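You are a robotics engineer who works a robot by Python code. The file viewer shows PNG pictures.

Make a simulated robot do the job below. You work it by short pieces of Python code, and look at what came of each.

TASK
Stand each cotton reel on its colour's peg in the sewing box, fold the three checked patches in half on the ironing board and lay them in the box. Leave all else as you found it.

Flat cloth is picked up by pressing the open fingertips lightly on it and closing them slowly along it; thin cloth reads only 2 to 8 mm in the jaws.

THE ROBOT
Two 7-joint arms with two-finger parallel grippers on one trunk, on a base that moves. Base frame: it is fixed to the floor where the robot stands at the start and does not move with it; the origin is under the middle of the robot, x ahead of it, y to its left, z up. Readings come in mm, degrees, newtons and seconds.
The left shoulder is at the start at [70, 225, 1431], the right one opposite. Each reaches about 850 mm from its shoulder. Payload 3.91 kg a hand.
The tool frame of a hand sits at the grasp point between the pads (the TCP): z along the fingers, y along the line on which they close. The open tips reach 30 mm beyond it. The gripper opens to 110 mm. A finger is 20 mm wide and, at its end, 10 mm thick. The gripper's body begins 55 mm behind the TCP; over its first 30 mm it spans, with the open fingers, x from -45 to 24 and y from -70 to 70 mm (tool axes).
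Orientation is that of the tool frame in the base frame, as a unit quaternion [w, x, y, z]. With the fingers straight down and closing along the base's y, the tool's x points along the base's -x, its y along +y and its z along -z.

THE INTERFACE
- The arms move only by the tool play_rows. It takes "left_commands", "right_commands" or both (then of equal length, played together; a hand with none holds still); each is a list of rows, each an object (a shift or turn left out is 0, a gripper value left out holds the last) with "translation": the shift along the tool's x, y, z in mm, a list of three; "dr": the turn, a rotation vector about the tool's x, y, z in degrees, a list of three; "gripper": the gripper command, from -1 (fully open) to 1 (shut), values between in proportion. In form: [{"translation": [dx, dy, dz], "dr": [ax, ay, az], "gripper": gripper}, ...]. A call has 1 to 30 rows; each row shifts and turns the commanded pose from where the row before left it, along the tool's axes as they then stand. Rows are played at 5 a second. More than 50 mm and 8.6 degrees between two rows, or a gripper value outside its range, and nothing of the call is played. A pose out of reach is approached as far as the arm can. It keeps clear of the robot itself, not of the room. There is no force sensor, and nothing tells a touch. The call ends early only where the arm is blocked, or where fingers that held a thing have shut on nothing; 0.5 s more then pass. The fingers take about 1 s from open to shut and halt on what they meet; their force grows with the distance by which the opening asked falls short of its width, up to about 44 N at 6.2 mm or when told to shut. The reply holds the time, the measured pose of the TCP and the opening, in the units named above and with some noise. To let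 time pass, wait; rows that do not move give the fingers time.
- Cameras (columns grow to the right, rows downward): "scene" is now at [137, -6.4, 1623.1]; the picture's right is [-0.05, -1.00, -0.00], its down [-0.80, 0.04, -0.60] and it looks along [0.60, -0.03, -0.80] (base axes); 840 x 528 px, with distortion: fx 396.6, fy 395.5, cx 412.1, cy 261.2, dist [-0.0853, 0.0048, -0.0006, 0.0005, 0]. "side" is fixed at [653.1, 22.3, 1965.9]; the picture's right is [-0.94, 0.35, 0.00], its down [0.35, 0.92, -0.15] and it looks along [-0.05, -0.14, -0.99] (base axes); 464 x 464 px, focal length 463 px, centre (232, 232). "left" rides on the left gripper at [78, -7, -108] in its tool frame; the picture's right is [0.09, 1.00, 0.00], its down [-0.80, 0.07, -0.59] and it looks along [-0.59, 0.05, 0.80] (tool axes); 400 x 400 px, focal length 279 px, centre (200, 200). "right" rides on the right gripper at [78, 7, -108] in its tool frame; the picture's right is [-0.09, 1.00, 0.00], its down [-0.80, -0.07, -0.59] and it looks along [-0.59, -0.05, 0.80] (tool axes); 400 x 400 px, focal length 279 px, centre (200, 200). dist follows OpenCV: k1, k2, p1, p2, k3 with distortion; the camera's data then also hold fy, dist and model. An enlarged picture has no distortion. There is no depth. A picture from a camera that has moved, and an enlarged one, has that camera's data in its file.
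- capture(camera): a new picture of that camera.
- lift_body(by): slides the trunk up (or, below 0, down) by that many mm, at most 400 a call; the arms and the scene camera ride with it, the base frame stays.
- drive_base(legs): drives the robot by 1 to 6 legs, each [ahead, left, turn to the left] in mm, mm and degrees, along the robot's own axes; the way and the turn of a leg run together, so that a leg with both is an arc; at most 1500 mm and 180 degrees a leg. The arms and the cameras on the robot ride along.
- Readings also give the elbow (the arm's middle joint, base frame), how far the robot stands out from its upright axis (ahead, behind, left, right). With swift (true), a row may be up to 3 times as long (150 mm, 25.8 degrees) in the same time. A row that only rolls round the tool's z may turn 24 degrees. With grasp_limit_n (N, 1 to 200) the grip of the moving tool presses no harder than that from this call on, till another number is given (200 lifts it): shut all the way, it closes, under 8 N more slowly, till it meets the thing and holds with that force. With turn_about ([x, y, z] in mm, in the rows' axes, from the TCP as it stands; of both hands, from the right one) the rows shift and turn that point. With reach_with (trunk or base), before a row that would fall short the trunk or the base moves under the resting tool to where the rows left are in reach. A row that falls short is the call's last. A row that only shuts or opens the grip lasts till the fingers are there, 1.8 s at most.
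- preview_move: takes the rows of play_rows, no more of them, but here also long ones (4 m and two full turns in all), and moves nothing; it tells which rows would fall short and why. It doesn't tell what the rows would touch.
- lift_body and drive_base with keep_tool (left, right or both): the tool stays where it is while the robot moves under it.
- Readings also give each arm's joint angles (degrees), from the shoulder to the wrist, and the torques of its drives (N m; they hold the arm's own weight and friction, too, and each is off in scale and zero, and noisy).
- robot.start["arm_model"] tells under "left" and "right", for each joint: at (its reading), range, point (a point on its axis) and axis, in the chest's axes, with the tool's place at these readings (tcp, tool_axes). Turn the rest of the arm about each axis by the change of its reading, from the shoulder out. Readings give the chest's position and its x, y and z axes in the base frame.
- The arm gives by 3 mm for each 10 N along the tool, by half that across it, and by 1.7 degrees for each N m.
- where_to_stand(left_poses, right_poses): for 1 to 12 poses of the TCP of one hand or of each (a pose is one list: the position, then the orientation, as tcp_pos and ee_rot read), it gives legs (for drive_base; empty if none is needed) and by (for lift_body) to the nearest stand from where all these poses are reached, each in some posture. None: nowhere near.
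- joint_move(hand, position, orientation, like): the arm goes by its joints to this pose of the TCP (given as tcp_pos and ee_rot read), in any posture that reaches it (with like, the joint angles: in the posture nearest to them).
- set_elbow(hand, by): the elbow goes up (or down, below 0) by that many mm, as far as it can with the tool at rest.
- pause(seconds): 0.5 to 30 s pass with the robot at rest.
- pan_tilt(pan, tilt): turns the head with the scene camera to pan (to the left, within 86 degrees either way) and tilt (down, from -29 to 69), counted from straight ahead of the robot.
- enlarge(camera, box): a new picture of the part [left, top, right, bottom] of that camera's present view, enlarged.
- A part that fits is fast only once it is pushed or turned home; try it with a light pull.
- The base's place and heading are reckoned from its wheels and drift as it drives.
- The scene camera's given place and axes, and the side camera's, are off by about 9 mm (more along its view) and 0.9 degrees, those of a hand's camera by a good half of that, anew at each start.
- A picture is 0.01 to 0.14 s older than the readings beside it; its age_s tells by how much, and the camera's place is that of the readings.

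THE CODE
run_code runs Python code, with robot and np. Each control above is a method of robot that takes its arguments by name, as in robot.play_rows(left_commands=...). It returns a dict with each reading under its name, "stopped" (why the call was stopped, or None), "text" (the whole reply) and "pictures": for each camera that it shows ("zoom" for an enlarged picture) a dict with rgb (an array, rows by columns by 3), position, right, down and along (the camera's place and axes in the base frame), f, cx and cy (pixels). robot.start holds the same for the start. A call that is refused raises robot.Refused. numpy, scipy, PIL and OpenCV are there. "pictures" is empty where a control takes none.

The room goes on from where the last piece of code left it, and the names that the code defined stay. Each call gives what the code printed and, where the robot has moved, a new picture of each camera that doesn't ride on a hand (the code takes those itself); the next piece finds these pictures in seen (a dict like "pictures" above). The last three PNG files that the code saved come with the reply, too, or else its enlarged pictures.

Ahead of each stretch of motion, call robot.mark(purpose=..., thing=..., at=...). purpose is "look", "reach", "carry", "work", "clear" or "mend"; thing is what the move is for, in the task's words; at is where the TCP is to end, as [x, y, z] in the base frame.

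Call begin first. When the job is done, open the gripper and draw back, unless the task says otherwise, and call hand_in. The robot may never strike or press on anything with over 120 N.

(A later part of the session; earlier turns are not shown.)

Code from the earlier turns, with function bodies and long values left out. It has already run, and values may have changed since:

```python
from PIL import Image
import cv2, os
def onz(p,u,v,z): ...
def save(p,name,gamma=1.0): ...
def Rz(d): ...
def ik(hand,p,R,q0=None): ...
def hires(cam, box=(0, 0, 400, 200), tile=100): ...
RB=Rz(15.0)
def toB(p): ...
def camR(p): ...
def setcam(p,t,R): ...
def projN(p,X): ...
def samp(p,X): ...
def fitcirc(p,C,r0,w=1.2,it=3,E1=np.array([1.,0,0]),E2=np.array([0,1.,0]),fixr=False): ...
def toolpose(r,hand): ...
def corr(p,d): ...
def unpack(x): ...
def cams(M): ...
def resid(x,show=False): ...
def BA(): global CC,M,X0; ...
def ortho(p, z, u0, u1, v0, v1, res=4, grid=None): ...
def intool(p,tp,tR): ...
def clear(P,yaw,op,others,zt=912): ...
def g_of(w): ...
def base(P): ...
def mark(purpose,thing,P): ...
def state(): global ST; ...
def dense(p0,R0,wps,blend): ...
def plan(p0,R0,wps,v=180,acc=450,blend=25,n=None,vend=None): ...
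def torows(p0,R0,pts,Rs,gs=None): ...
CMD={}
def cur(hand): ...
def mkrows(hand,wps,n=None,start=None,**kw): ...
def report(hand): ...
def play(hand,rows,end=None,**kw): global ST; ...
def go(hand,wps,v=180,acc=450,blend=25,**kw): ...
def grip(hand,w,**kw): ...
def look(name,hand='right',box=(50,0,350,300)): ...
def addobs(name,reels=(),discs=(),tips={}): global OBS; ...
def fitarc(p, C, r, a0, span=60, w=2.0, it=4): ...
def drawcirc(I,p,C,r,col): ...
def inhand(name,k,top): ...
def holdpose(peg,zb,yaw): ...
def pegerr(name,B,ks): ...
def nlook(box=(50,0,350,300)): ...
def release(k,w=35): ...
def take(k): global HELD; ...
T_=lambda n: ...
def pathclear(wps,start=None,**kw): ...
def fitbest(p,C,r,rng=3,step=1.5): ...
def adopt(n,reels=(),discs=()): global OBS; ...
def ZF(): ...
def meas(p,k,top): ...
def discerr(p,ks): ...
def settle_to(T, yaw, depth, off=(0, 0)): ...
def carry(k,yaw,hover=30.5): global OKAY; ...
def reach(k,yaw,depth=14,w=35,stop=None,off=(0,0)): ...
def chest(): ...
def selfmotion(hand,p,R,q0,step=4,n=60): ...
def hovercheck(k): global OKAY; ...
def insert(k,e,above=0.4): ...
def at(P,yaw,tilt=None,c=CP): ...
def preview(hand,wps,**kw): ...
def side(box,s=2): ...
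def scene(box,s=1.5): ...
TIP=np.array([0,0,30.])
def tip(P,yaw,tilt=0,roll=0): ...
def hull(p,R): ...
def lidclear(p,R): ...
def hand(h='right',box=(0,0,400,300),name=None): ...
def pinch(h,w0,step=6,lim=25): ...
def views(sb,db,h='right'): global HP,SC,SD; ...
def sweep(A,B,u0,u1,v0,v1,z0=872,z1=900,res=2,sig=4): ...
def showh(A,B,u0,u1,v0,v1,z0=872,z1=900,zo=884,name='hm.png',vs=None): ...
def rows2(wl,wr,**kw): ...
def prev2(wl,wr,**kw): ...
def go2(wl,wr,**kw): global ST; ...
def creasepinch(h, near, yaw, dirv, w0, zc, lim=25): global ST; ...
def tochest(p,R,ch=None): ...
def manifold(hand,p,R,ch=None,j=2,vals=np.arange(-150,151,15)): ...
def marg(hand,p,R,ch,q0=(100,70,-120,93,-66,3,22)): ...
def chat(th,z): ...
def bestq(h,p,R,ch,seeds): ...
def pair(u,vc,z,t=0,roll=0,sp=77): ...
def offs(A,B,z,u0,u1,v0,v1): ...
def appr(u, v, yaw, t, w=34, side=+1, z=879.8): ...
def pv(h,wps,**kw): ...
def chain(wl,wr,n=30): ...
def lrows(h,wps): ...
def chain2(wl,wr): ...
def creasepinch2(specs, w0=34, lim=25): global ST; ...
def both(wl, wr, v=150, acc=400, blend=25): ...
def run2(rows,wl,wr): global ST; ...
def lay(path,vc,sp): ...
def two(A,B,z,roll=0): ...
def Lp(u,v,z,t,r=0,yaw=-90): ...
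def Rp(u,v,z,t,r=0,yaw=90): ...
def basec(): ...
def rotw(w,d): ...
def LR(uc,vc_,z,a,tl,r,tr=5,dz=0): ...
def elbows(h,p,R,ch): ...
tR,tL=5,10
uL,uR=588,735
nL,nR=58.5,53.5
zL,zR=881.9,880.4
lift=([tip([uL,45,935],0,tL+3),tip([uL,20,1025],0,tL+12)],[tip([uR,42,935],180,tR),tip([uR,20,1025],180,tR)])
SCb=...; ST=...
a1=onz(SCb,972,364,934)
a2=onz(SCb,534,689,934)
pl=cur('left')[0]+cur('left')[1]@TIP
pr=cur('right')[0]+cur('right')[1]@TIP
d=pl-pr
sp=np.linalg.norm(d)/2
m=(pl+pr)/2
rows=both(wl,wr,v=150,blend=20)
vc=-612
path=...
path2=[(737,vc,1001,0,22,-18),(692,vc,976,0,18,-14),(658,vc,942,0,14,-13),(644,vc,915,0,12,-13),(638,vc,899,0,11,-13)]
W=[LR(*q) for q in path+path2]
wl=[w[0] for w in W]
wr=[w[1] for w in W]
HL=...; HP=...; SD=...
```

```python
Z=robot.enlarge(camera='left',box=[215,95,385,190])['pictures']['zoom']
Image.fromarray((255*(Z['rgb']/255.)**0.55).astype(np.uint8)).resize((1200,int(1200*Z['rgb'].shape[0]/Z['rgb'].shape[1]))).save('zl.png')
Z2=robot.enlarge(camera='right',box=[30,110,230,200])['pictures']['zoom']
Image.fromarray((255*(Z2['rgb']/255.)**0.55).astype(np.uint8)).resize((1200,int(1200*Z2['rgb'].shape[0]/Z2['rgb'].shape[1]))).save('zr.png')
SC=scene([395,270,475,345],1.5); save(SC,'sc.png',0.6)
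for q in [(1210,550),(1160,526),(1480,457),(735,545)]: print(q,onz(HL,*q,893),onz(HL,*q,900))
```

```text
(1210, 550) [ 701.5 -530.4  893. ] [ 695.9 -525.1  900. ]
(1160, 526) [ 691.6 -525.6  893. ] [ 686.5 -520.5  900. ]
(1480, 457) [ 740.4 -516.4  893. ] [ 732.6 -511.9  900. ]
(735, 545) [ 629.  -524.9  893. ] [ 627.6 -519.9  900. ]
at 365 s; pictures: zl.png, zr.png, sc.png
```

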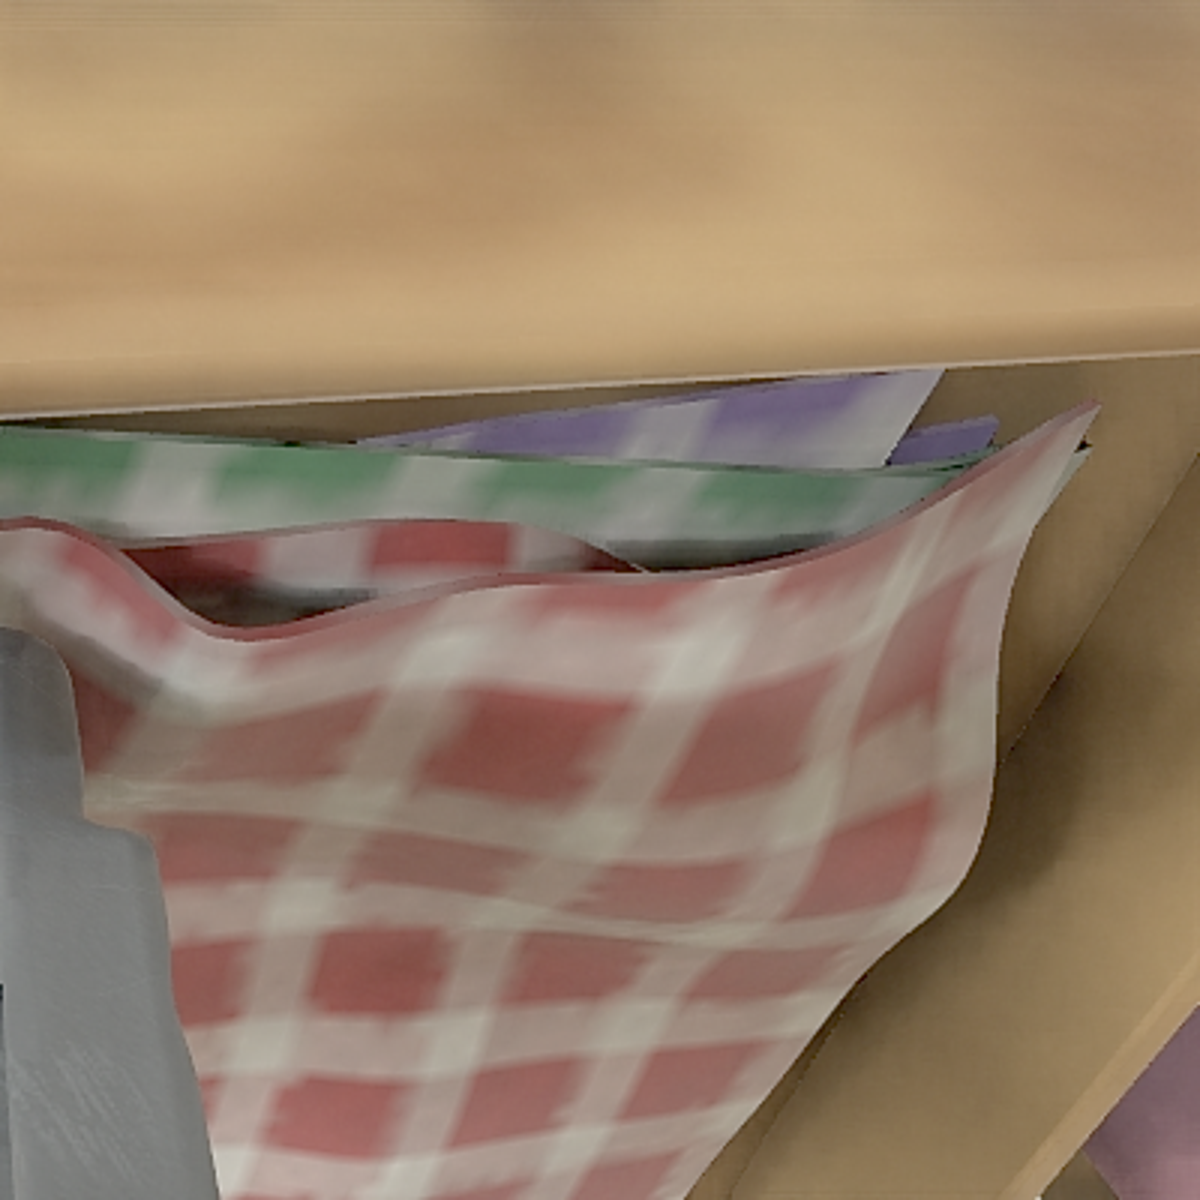

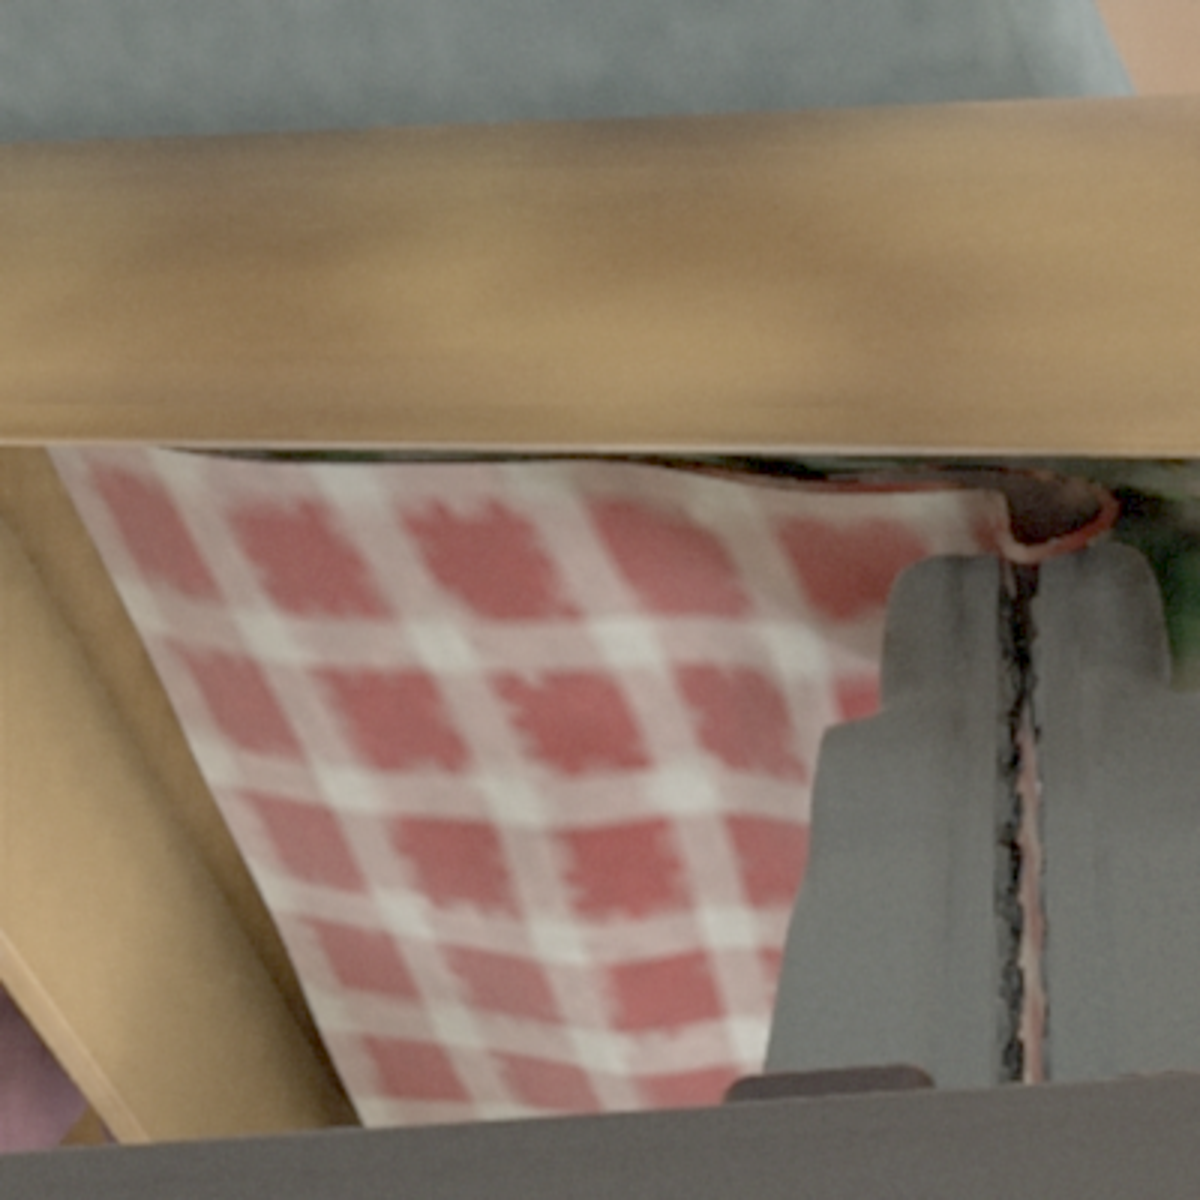

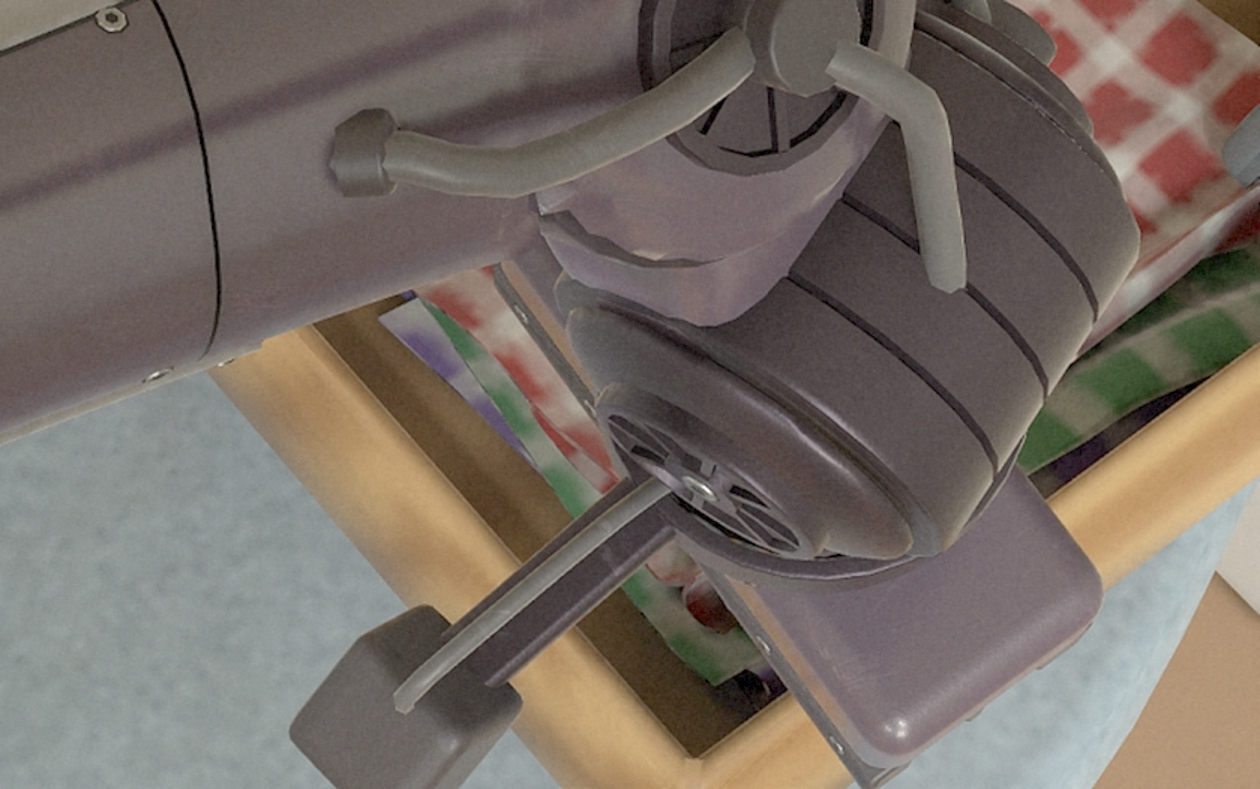

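```python
print('side-hand check',offs(SD,HP,895,690,745,-690,-620))
SD2=side([45,130,140,225],2); save(SD2,'sd.png',0.7)
HLf=toB(robot.enlarge(camera='left',box=[200,100,400,300])['pictures']['zoom'])
showh(SD2,HLf,660,760,-640,-505,880,925,895,vs=[-525,-535,-545,-555,-565,-575,-590,-605])
```

```text
side-hand check true-minus-reckoned du -4.5 dv -5.8 q 0.83
        670   678   686   694   702   710   718   726   734   742   750
 -525     -     -     -     -     -     -     -     -     -     -     -
 -535     -     -     -     - 896.5     - 924.0     -     -     - 903.5
 -545     -     -     -     -     -     -     -     -     - 885.5     -
 -555     -     - 910.0     -     -     -     -     - 907.5 907.5     -
 -565     -     -     -     -     -     -     -     -     -     -     -
 -575     -     -     -     -     -     -     -     -     - 888.5 921.5
 -590     -     -     -     -     -     -     -     -     - 900.0 900.0
 -605     -     -     -     -     -     -     -     -     - 898.5 898.5
at 365 s; pictures: sd.png, hm.png
```

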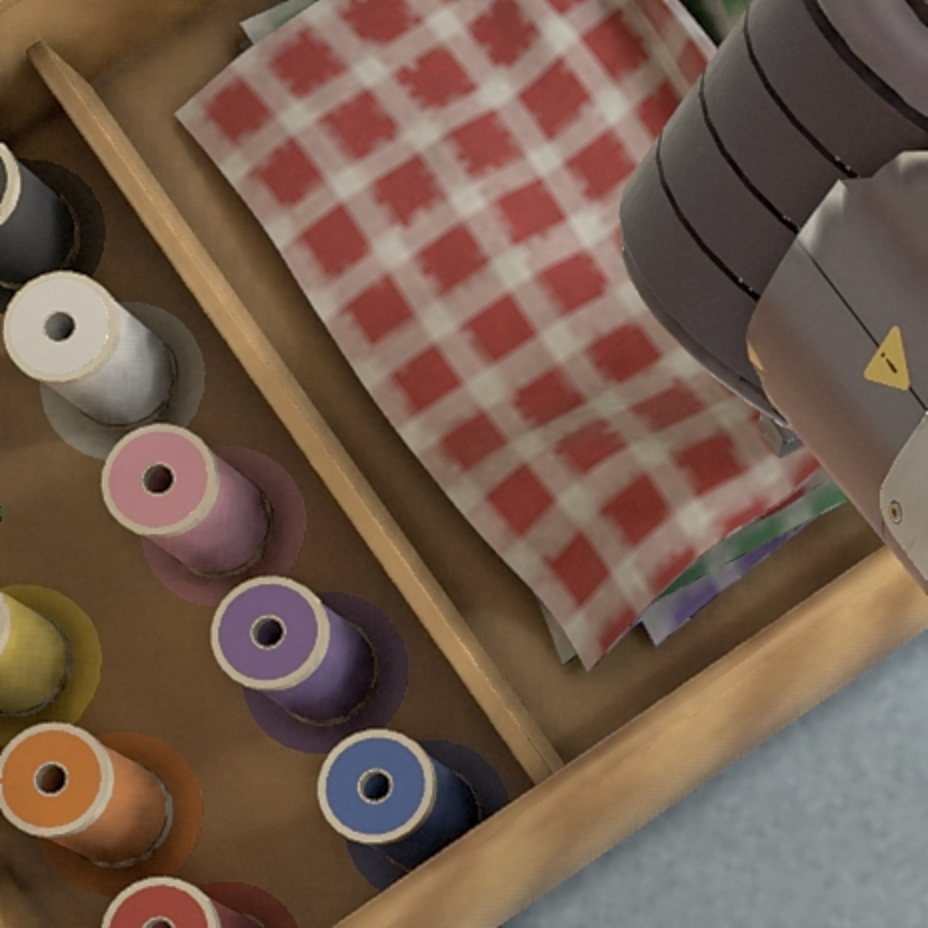

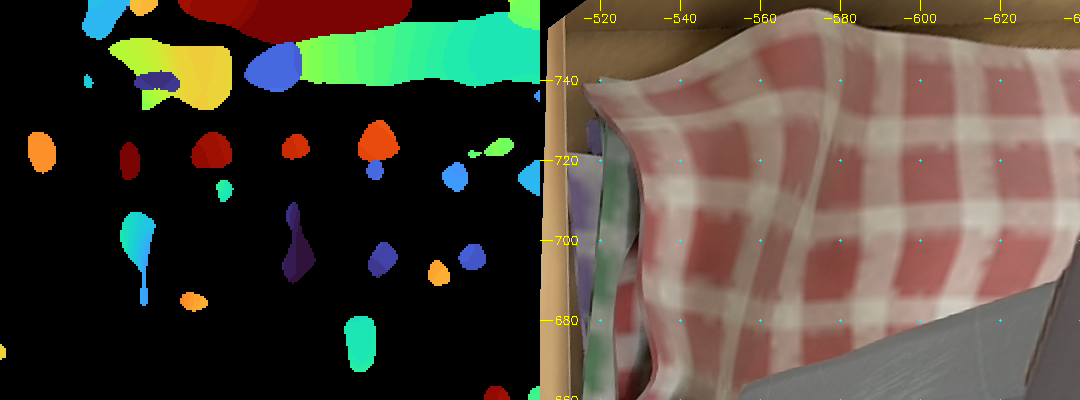

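```python
path=[(660,vc,950,0,15,-13),(725,vc,1025,0,22,-18),(765,vc,1062,0,26,-22)]
W=[LR(*q) for q in path]; wl=[w[0] for w in W]; wr=[w[1] for w in W]
W2=[LR(*q) for q in path+[(815,vc,1062,0,26,-28),(805,vc,1035,0,25,-28),(750,vc,1005,0,22,-20),(692,vc,974,0,18,-14)]]
print(robot.preview_move(**both([w[0] for w in W2],[w[1] for w in W2],v=150))['text']); print(pathclear([w[1] for w in W2]),pathclear([w[0] for w in W2],start=cur('left')))
mark('mend','red checked patch',wr[-1][0])
if run2(both(wl,wr,v=130,acc=300,blend=20),wl,wr):
    HL=toB(robot.capture(camera='left')['pictures']['left']); HP=corr(toB(robot.capture(camera='right')['pictures']['right']),M['cam']['right']); SC=scene([370,190,560,340],1.5)
    Image.fromarray(np.hstack([cv2.resize(p['rgb'],(800,800),interpolation=cv2.INTER_CUBIC) for p in (HL,HP)])).save('hh.png'); save(SC,'sc.png',0.8)
```

```text
rows 15 tip distance 146.0 146.4
every row is in reach
99.8 89.2
rows 10 tip distance 146.0 146.3
  preview: every row is in reach
left t=367.2 pos [ 754.2 -527.7 1086.9] w 2.3 stopped None err [-0.7 -1.9 -0.1] [0.06, 0.42, 0.21] q [64.9, 17.5, -78.3, 78.3, -53.7, -41.1, 67.2]
right t=367.2 pos [ 754.2 -689.1 1089.6] w 2.3 stopped None err [ 0.4 -1.4 -0.1] [0.21, -0.18, 0.39] q [84.3, 22.2, -102.6, 48.3, -53.2, 12.7, -3.8]
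at 368 s; pictures: scene, side, hh.png, sc.png
```

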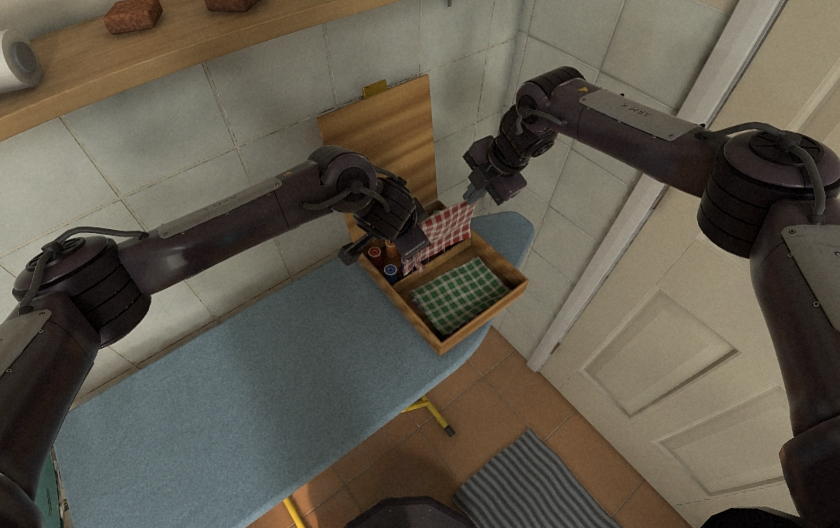

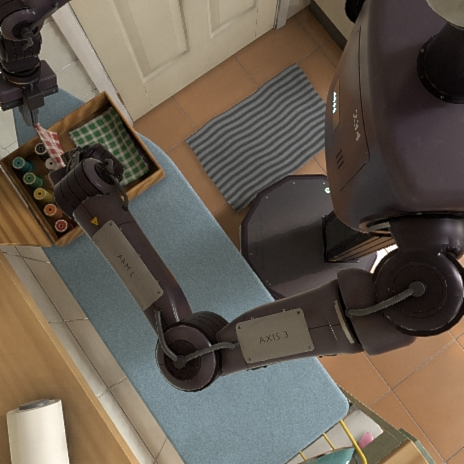

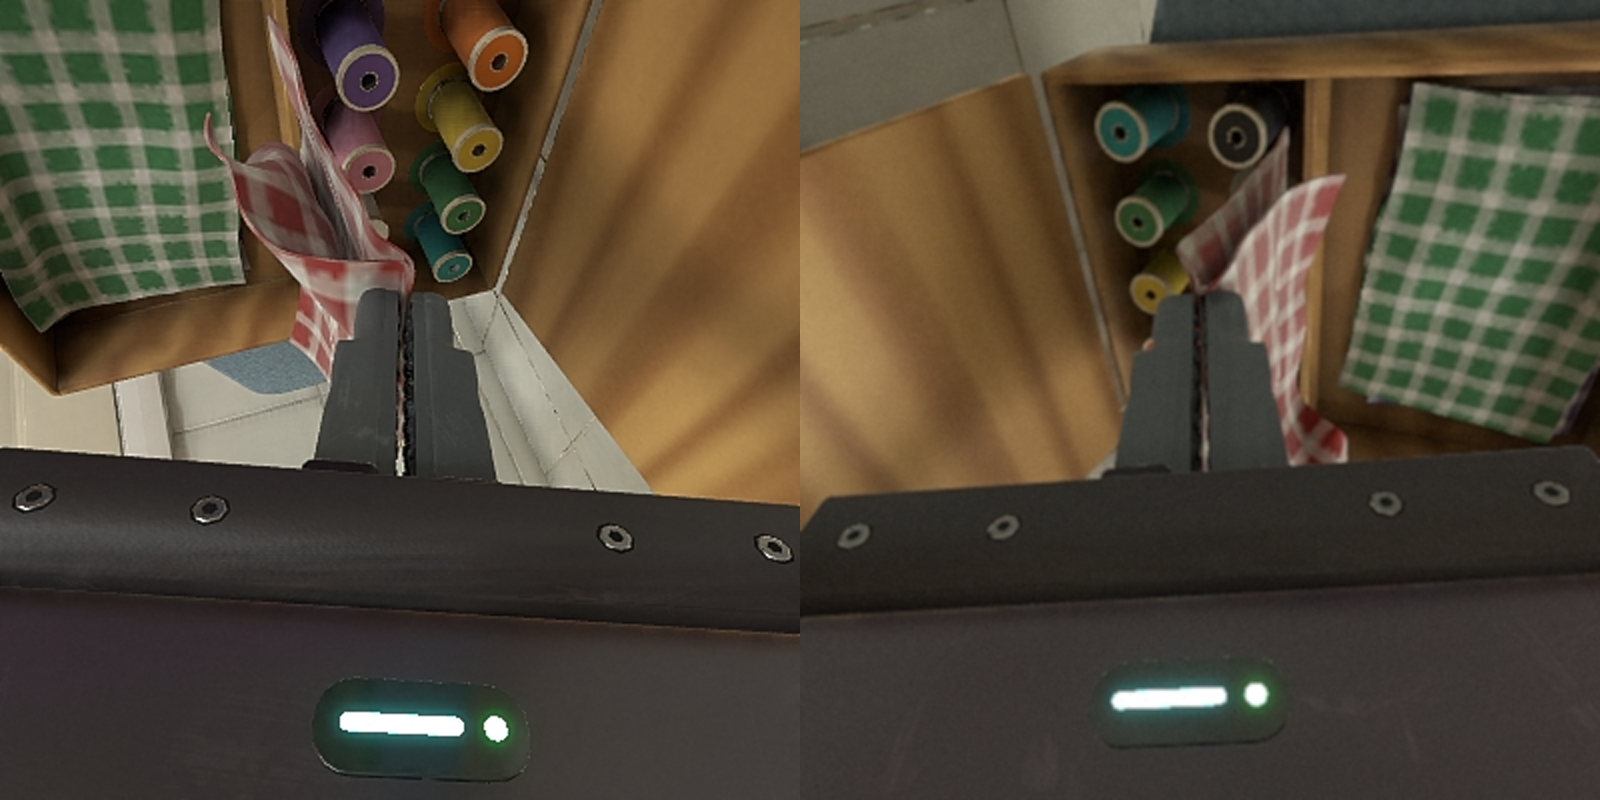

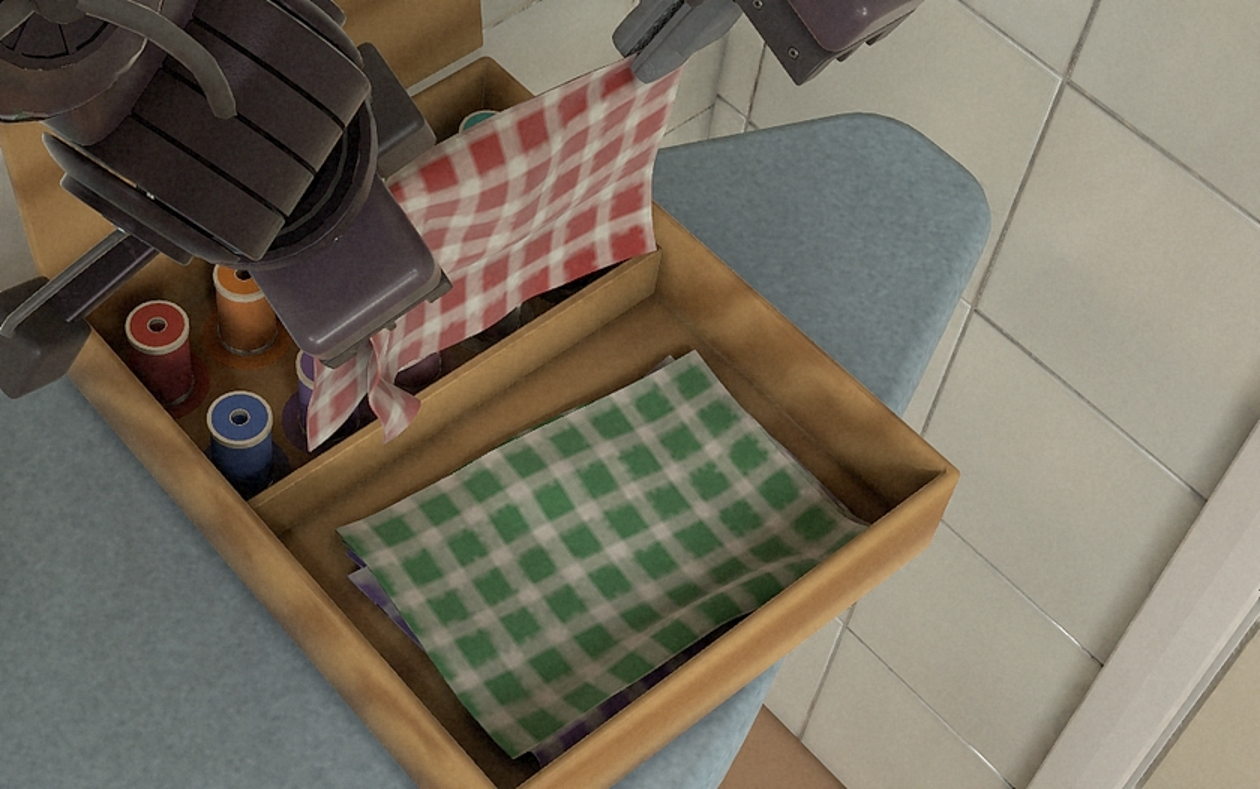

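```python
for r_end,tr in ((0,5),(-8,0),(-15,0),(-15,5),(-20,0)):
  for r0,tl0 in ((-8,28),(0,32)):
    path=[(670,vc,1066,0,27,-12,5),(558,vc,1064,0,tl0,r0,5),(556,vc,1030,0,tl0-2,r0,5),(610,vc,1008,0,24,r0,5),(662,vc,972,0,18,r_end/2,(5+tr)/2),(702,vc,928,0,14,r_end,tr),(722,vc,906,0,12,r_end,tr),(733,vc,900,0,11,r_end,tr)]
    W=[LR(*q) for q in path]
    print(r_end,tr,r0,tl0,robot.preview_move(left_commands=lrows('left',[w[0] for w in W]),right_commands=lrows('right',[w[1] for w in W]))['text'][:380])
```

```text
0 5 -8 28 right hand would fall short: row 6, 7, 8 (row 6: joint 3 at its end (1 is at the shoulder); short by 21.0 mm and 0.0 degrees; the last pose is in reach with the trunk moved by -100.0 mm; with reach_with the robot looks for a place from which the rows are in reach)
0 5 0 32 right hand would fall short: row 7, 8 (row 7: joint 4 at its end (1 is at the shoulder); short by 26.0 mm and 0.0 degrees; the last pose is in reach with the trunk moved by -100.0 mm; with reach_with the robot looks for a place from which the rows are in reach)
-8 0 -8 28 right hand would fall short: row 7, 8 (row 7: joint 3 at its end (1 is at the shoulder); short by 4.0 mm and 0.0 degrees; the last pose is in reach with the trunk moved by -150.0 mm; with reach_with the robot looks for a place from which the rows are in reach)
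-8 0 0 32 every row is in reach
-15 0 -8 28 every row is in reach
-15 0 0 32 every row is in reach
-15 5 -8 28 every row is in reach
-15 5 0 32 every row is in reach
-20 0 -8 28 every row is in reach
-20 0 0 32 every row is in reach
at 368 s; pictures: scene, side
```

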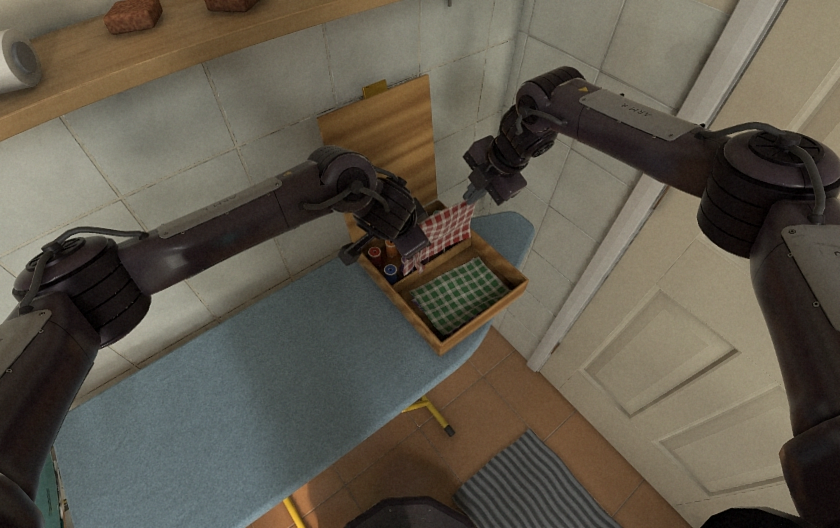

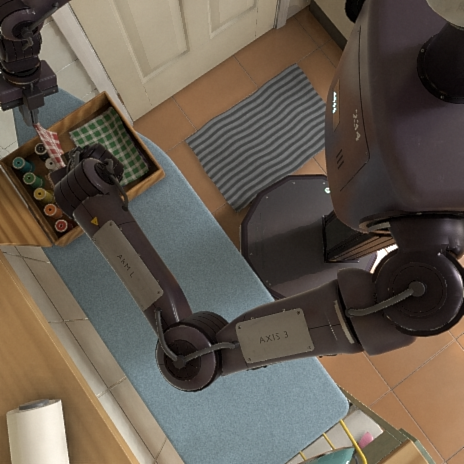

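```python
def LR2(uc,z,tl,rl,tr,rr): return tip([uc,vc+sp,z],-90,tl,-rl),tip([uc,vc-sp,z],90,tr,rr)
print('left elbow',RB.T@np.array(ST['left_elbow']))
pa=[(670,1068,28,-10,5,-12),(552,1066,32,0,5,-3),(552,1028,30,0,5,-3),(600,1008,25,0,5,-3)]
pb=[(660,972,18,0,4,-8),(702,928,14,0,2,-14),(722,907,12,0,2,-15),(733,901,11,0,2,-15)]
W=[LR2(*q) for q in pa+pb]; wl=[w[0] for w in W]; wr=[w[1] for w in W]
t=robot.preview_move(**both(wl,wr,v=150,blend=20))['text']; print(t)
if t.startswith('every'):
    mark('mend','red checked patch',wr[3][0])
    run2(both(wl[:4],wr[:4],v=140,acc=300,blend=20),wl[:4],wr[:4])
    print('left elbow',RB.T@np.array(ST['left_elbow']))
    HL=toB(robot.capture(camera='left')['pictures']['left']); HP=corr(toB(robot.capture(camera='right')['pictures']['right']),M['cam']['right'])
    Image.fromarray(np.hstack([cv2.resize(p['rgb'],(800,800),interpolation=cv2.INTER_CUBIC) for p in (HL,HP)])).save('hh.png')
```

```text
left elbow [ 704.8 -113.3 1320. ]
rows 17 tip distance 146.1 146.3
every row is in reach
rows 13 tip distance 146.0 146.2
  preview: every row is in reach
left t=372.0 pos [ 599.5 -527.4 1034.9] w 2.3 stopped None err [-0.5 -1.2 -0.3] [-0.14, 0.0, 0.32] q [54.3, 11.5, -75.6, 82.2, -59.5, -36.0, 81.7]
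right t=372.0 pos [ 598.7 -689.  1037.1] w 2.3 stopped None err [ 0.2 -1.3 -0.7] [0.08, -0.04, 0.0] q [84.8, 36.1, -109.1, 69.2, -64.4, 8.6, 1.2]
left elbow [ 670.  -126.7 1270. ]
at 373 s; pictures: scene, side, hh.png
```

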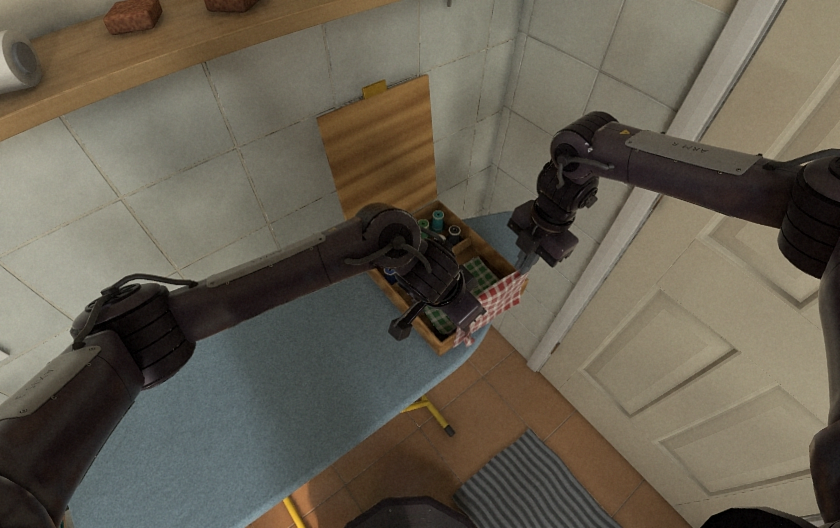

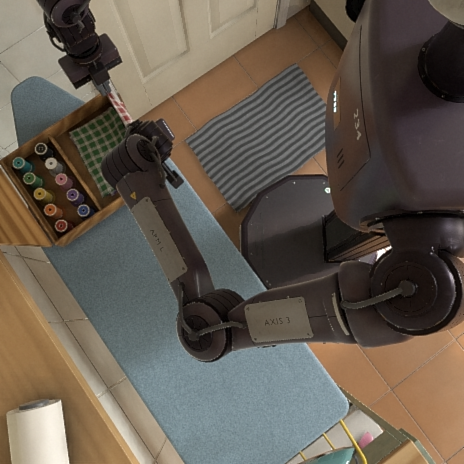

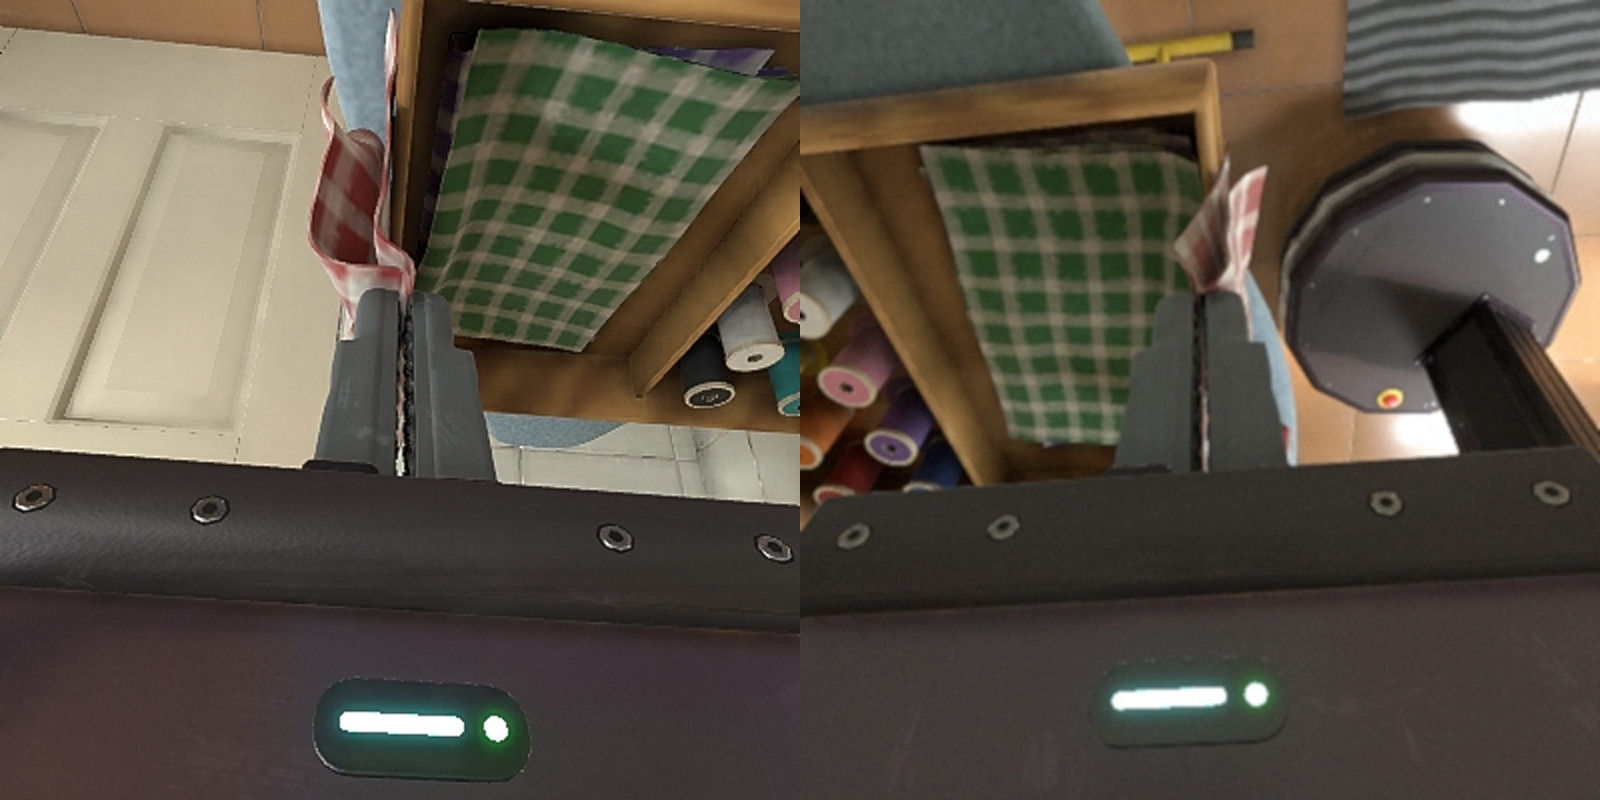

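```python
mark('carry','red checked patch',wr[-1][0])
if run2(both(wl[4:],wr[4:],v=90,acc=300,blend=18),wl[4:],wr[4:]):
    HL=hand('left',name='hl'); HP=hand('right',name='hp'); SC=scene([370,210,550,360],1.5); save(SC,'sc.png',0.8)
```

```text
rows 11 tip distance 146.2 146.4
  preview: every row is in reach
left t=375.6 pos [ 733.8 -536.2  928.8] w 2.3 stopped None err [ 0.8 -3.  -1.6] [0.35, -0.07, 0.02] q [56.1, -13.1, -48.1, 13.3, -47.3, -39.6, 24.7]
right t=375.6 pos [ 728.9 -688.3  927.2] w 2.3 stopped None err [ 3.6 -2.2 -2.8] [0.01, -0.27, 0.07] q [65.5, -1.5, -132.7, 8.0, -35.1, 34.4, 6.8]
at 376 s; pictures: scene, side, hl.png, hp.png, sc.png
```

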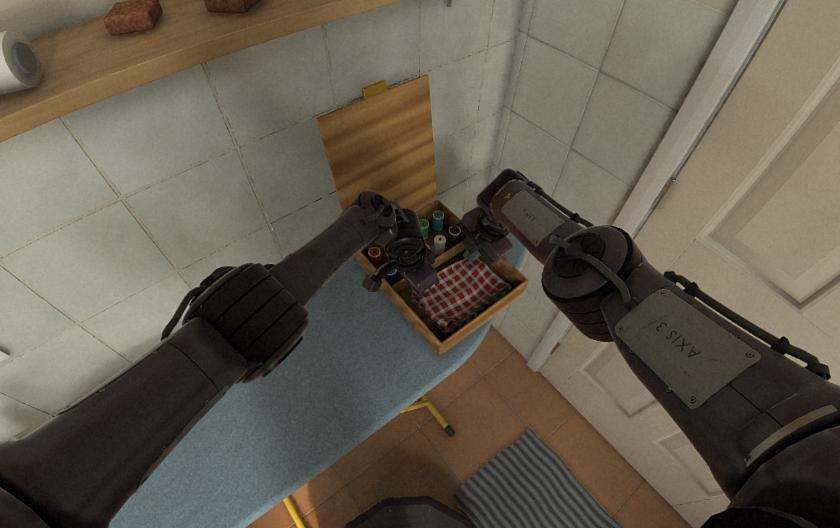

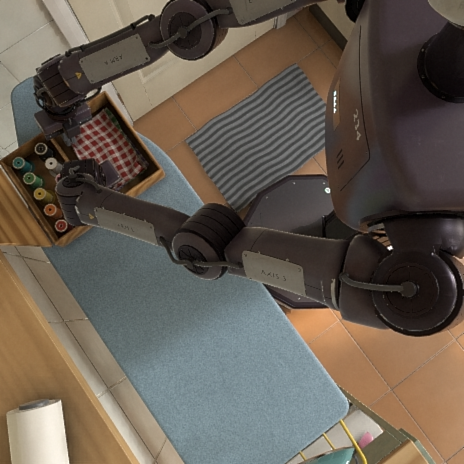

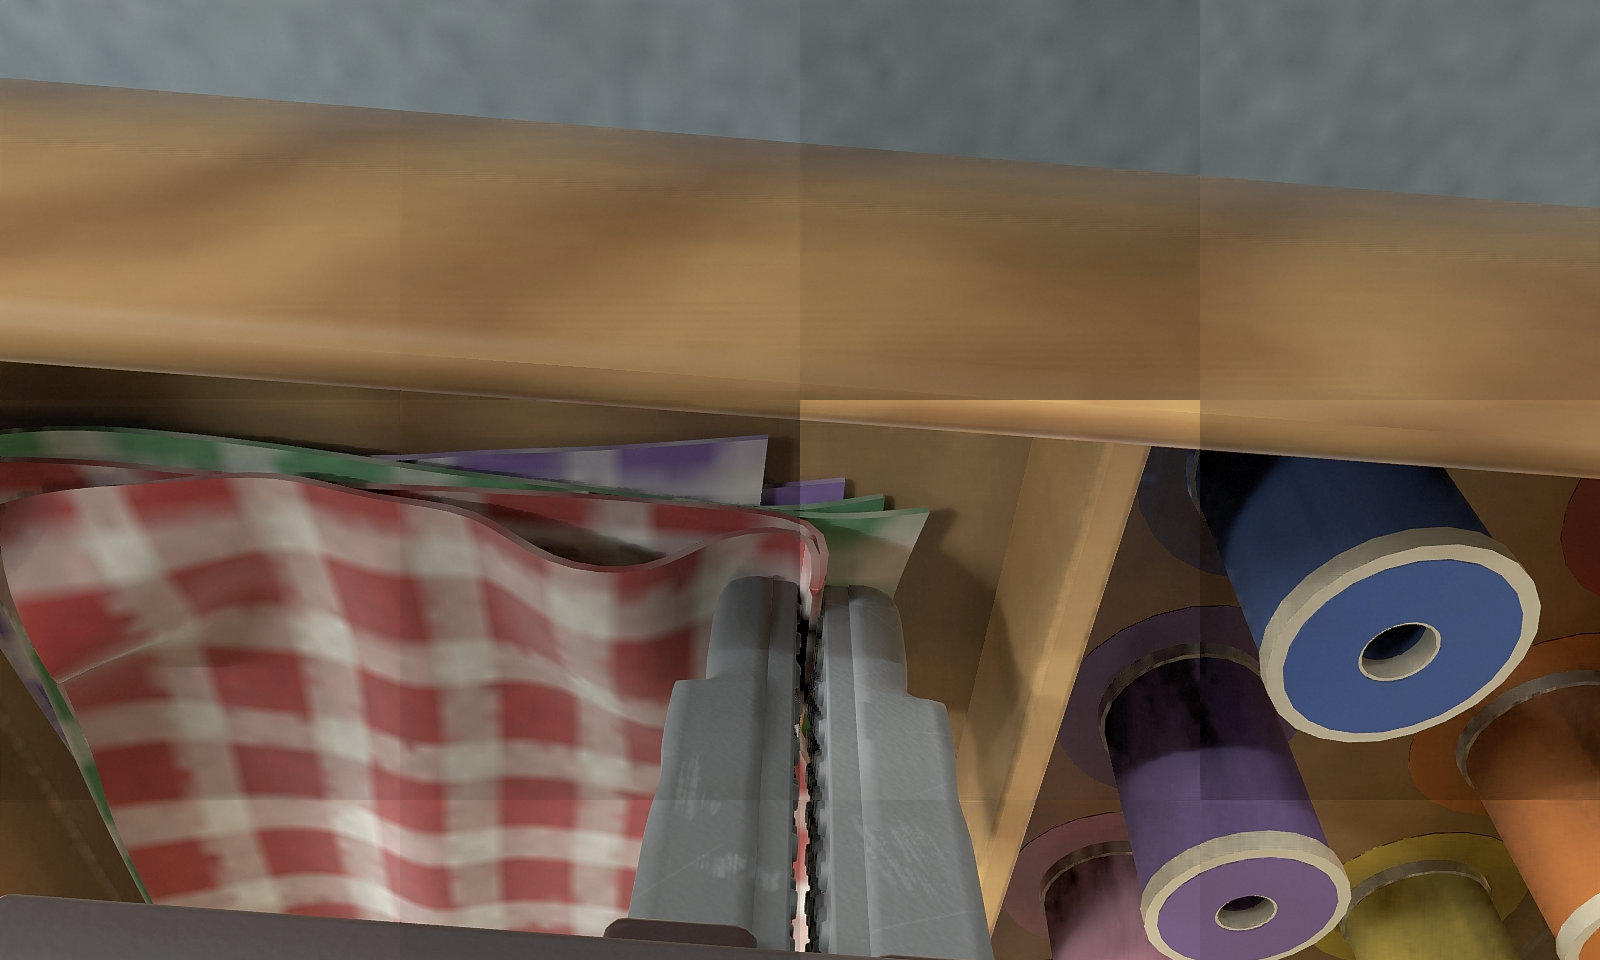

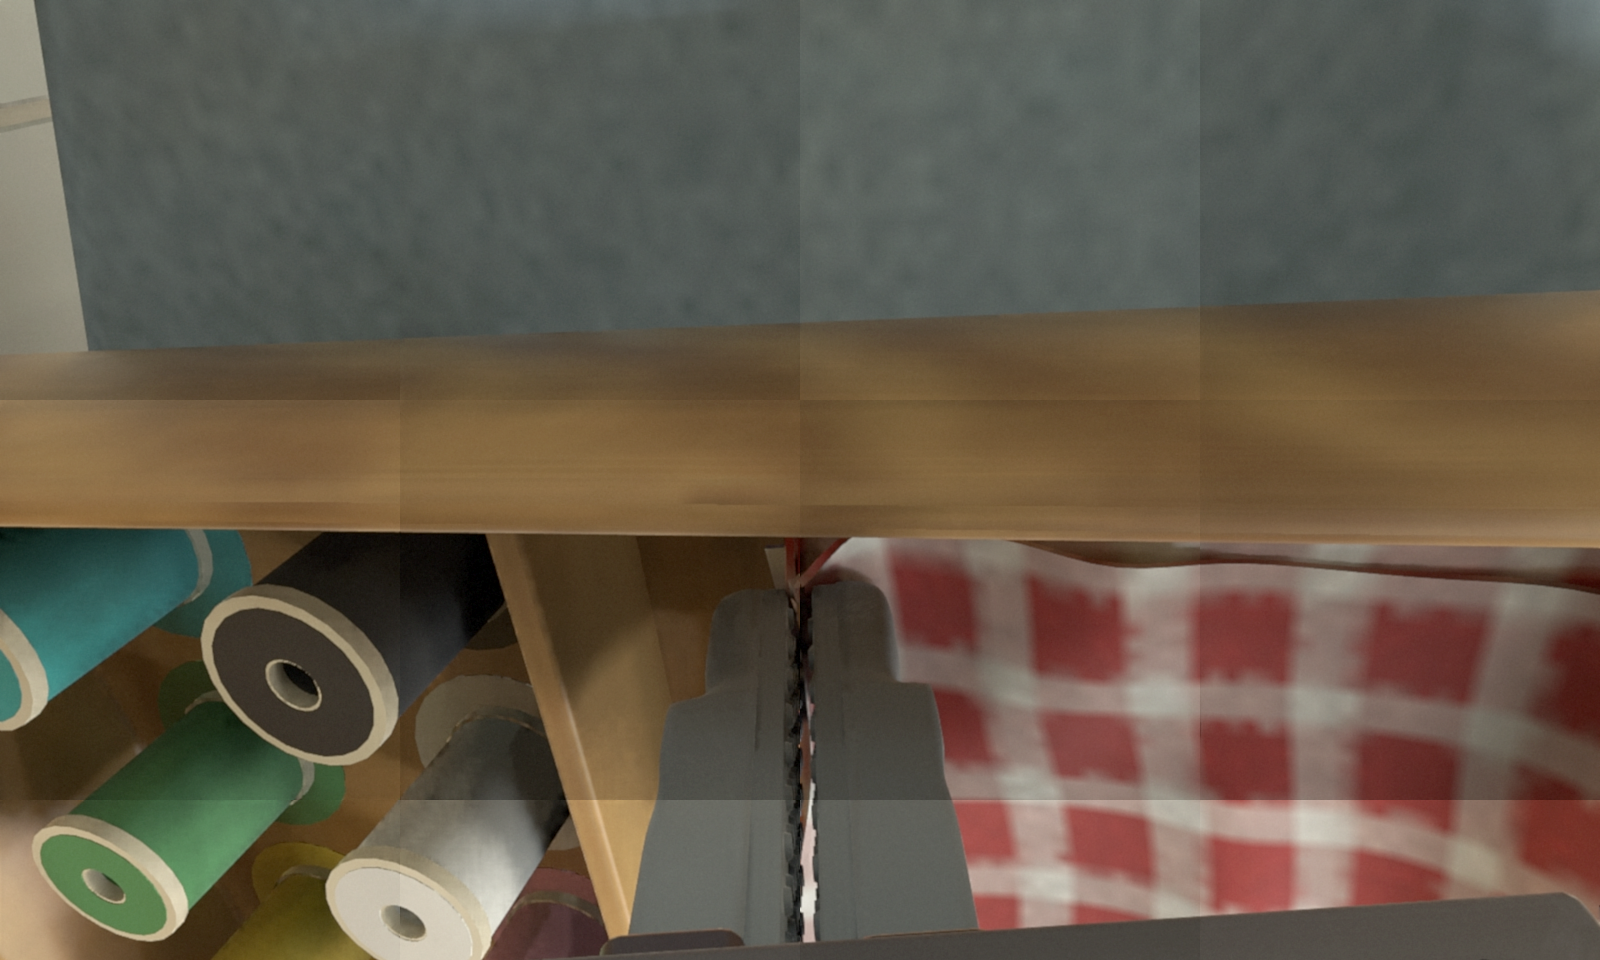

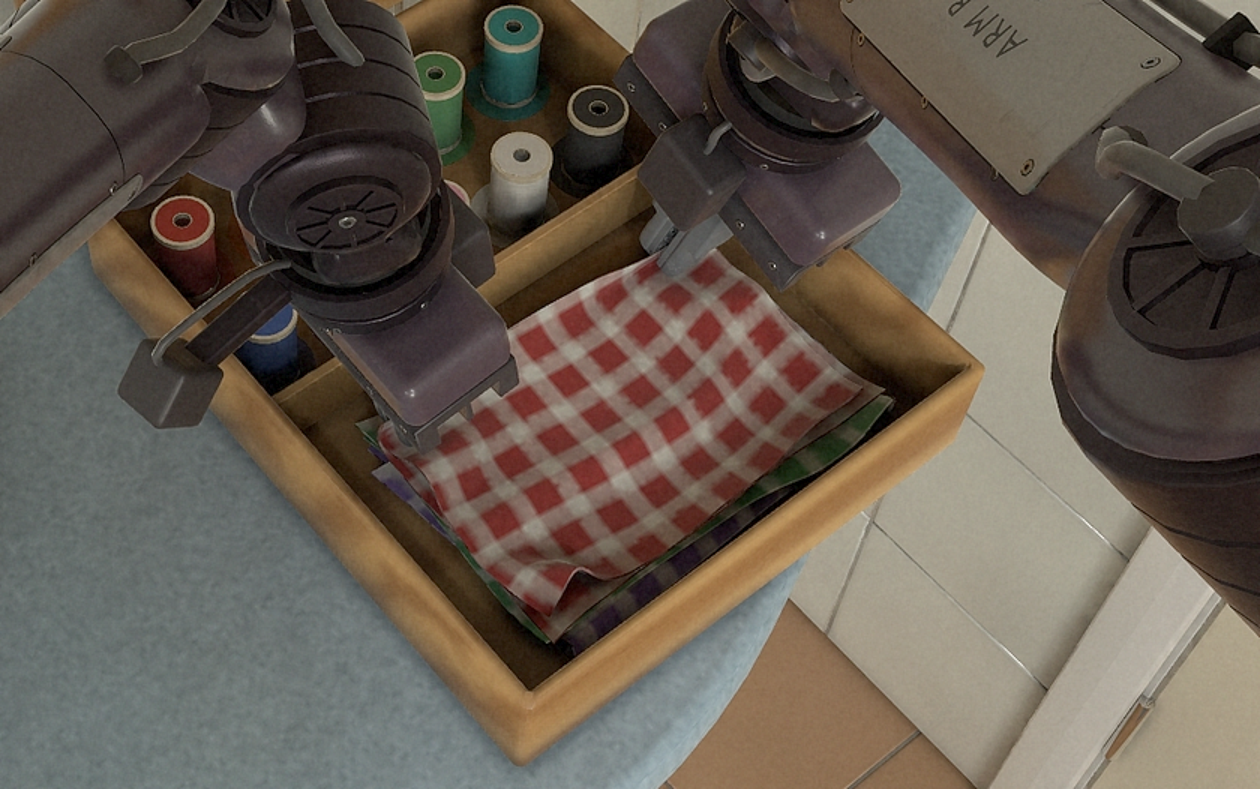

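```python
mark('clear','red checked patch',tip([600,-700,1060],90,0,-10)[0])
L_,R_=LR2(732,901,11,0,2,-15)
z=[{'gripper':g_of(15)}]*1+[{}]*3
wl=[tip([731,vc+sp,935],-90,13,0)+(15,),tip([722,vc+sp+15,978],-90,22,2)+(40,),tip([670,-370,1010],-90,26,0)+(104,)]
wr=[tip([728,vc-sp,935],90,2,-15)+(15,),tip([712,vc-sp,985],90,3,-14)+(40,),tip([540,-700,1040],90,5,-8)+(104,)]
if prev2([L_]+wl,[R_]+wr):
    ST=robot.play_rows(left_commands=mkrows('left',[L_],n=1)+z,right_commands=mkrows('right',[R_],n=1)+z); CMD['left']=L_; CMD['right']=R_; report('left'); report('right')
    go2(wl,wr)
    SD=side([20,85,170,225],2); SC=scene([370,210,550,360],1.5); save(SC,'sc.png',0.7); save(SD,'sd.png',0.7)
    save(np.hstack([ortho(p,896,590,780,-735,-485,3,20) for p in (SD,SC)]),'o4.png')
```

```text
preview: every row is in reach
left t=377.3 pos [ 733.7 -535.3  929. ] w 15.2 stopped None err [ 1.7 -2.2 -1.4] [0.44, 0.0, 0.02] q [54.9, -12.2, -46.4, 15.8, -47.1, -41.8, 24.1]
right t=377.3 pos [ 728.7 -689.3  927.8] w 14.8 stopped None err [ 4.5 -3.2 -2.2] [-0.06, -0.18, 0.06] q [66.9, 0.1, -132.3, 11.6, -34.8, 33.0, 7.5]
left t=379.7 pos [ 669.5 -356.5 1037.2] w 103.7 stopped None err [-0.5  0.3  0.2] [0.21, 0.03, 0.08] q [21.9, 33.2, -37.1, 106.2, -72.4, -41.7, 62.3]
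right t=379.7 pos [ 535.7 -703.5 1069.1] w 104.1 stopped None err [-0.2 -0.9 -0.5] [-0.01, -0.19, -0.02] q [89.2, 54.1, -109.3, 88.1, -61.8, 4.9, 0.7]
at 380 s; pictures: scene, side, sc.png, sd.png, o4.png
```

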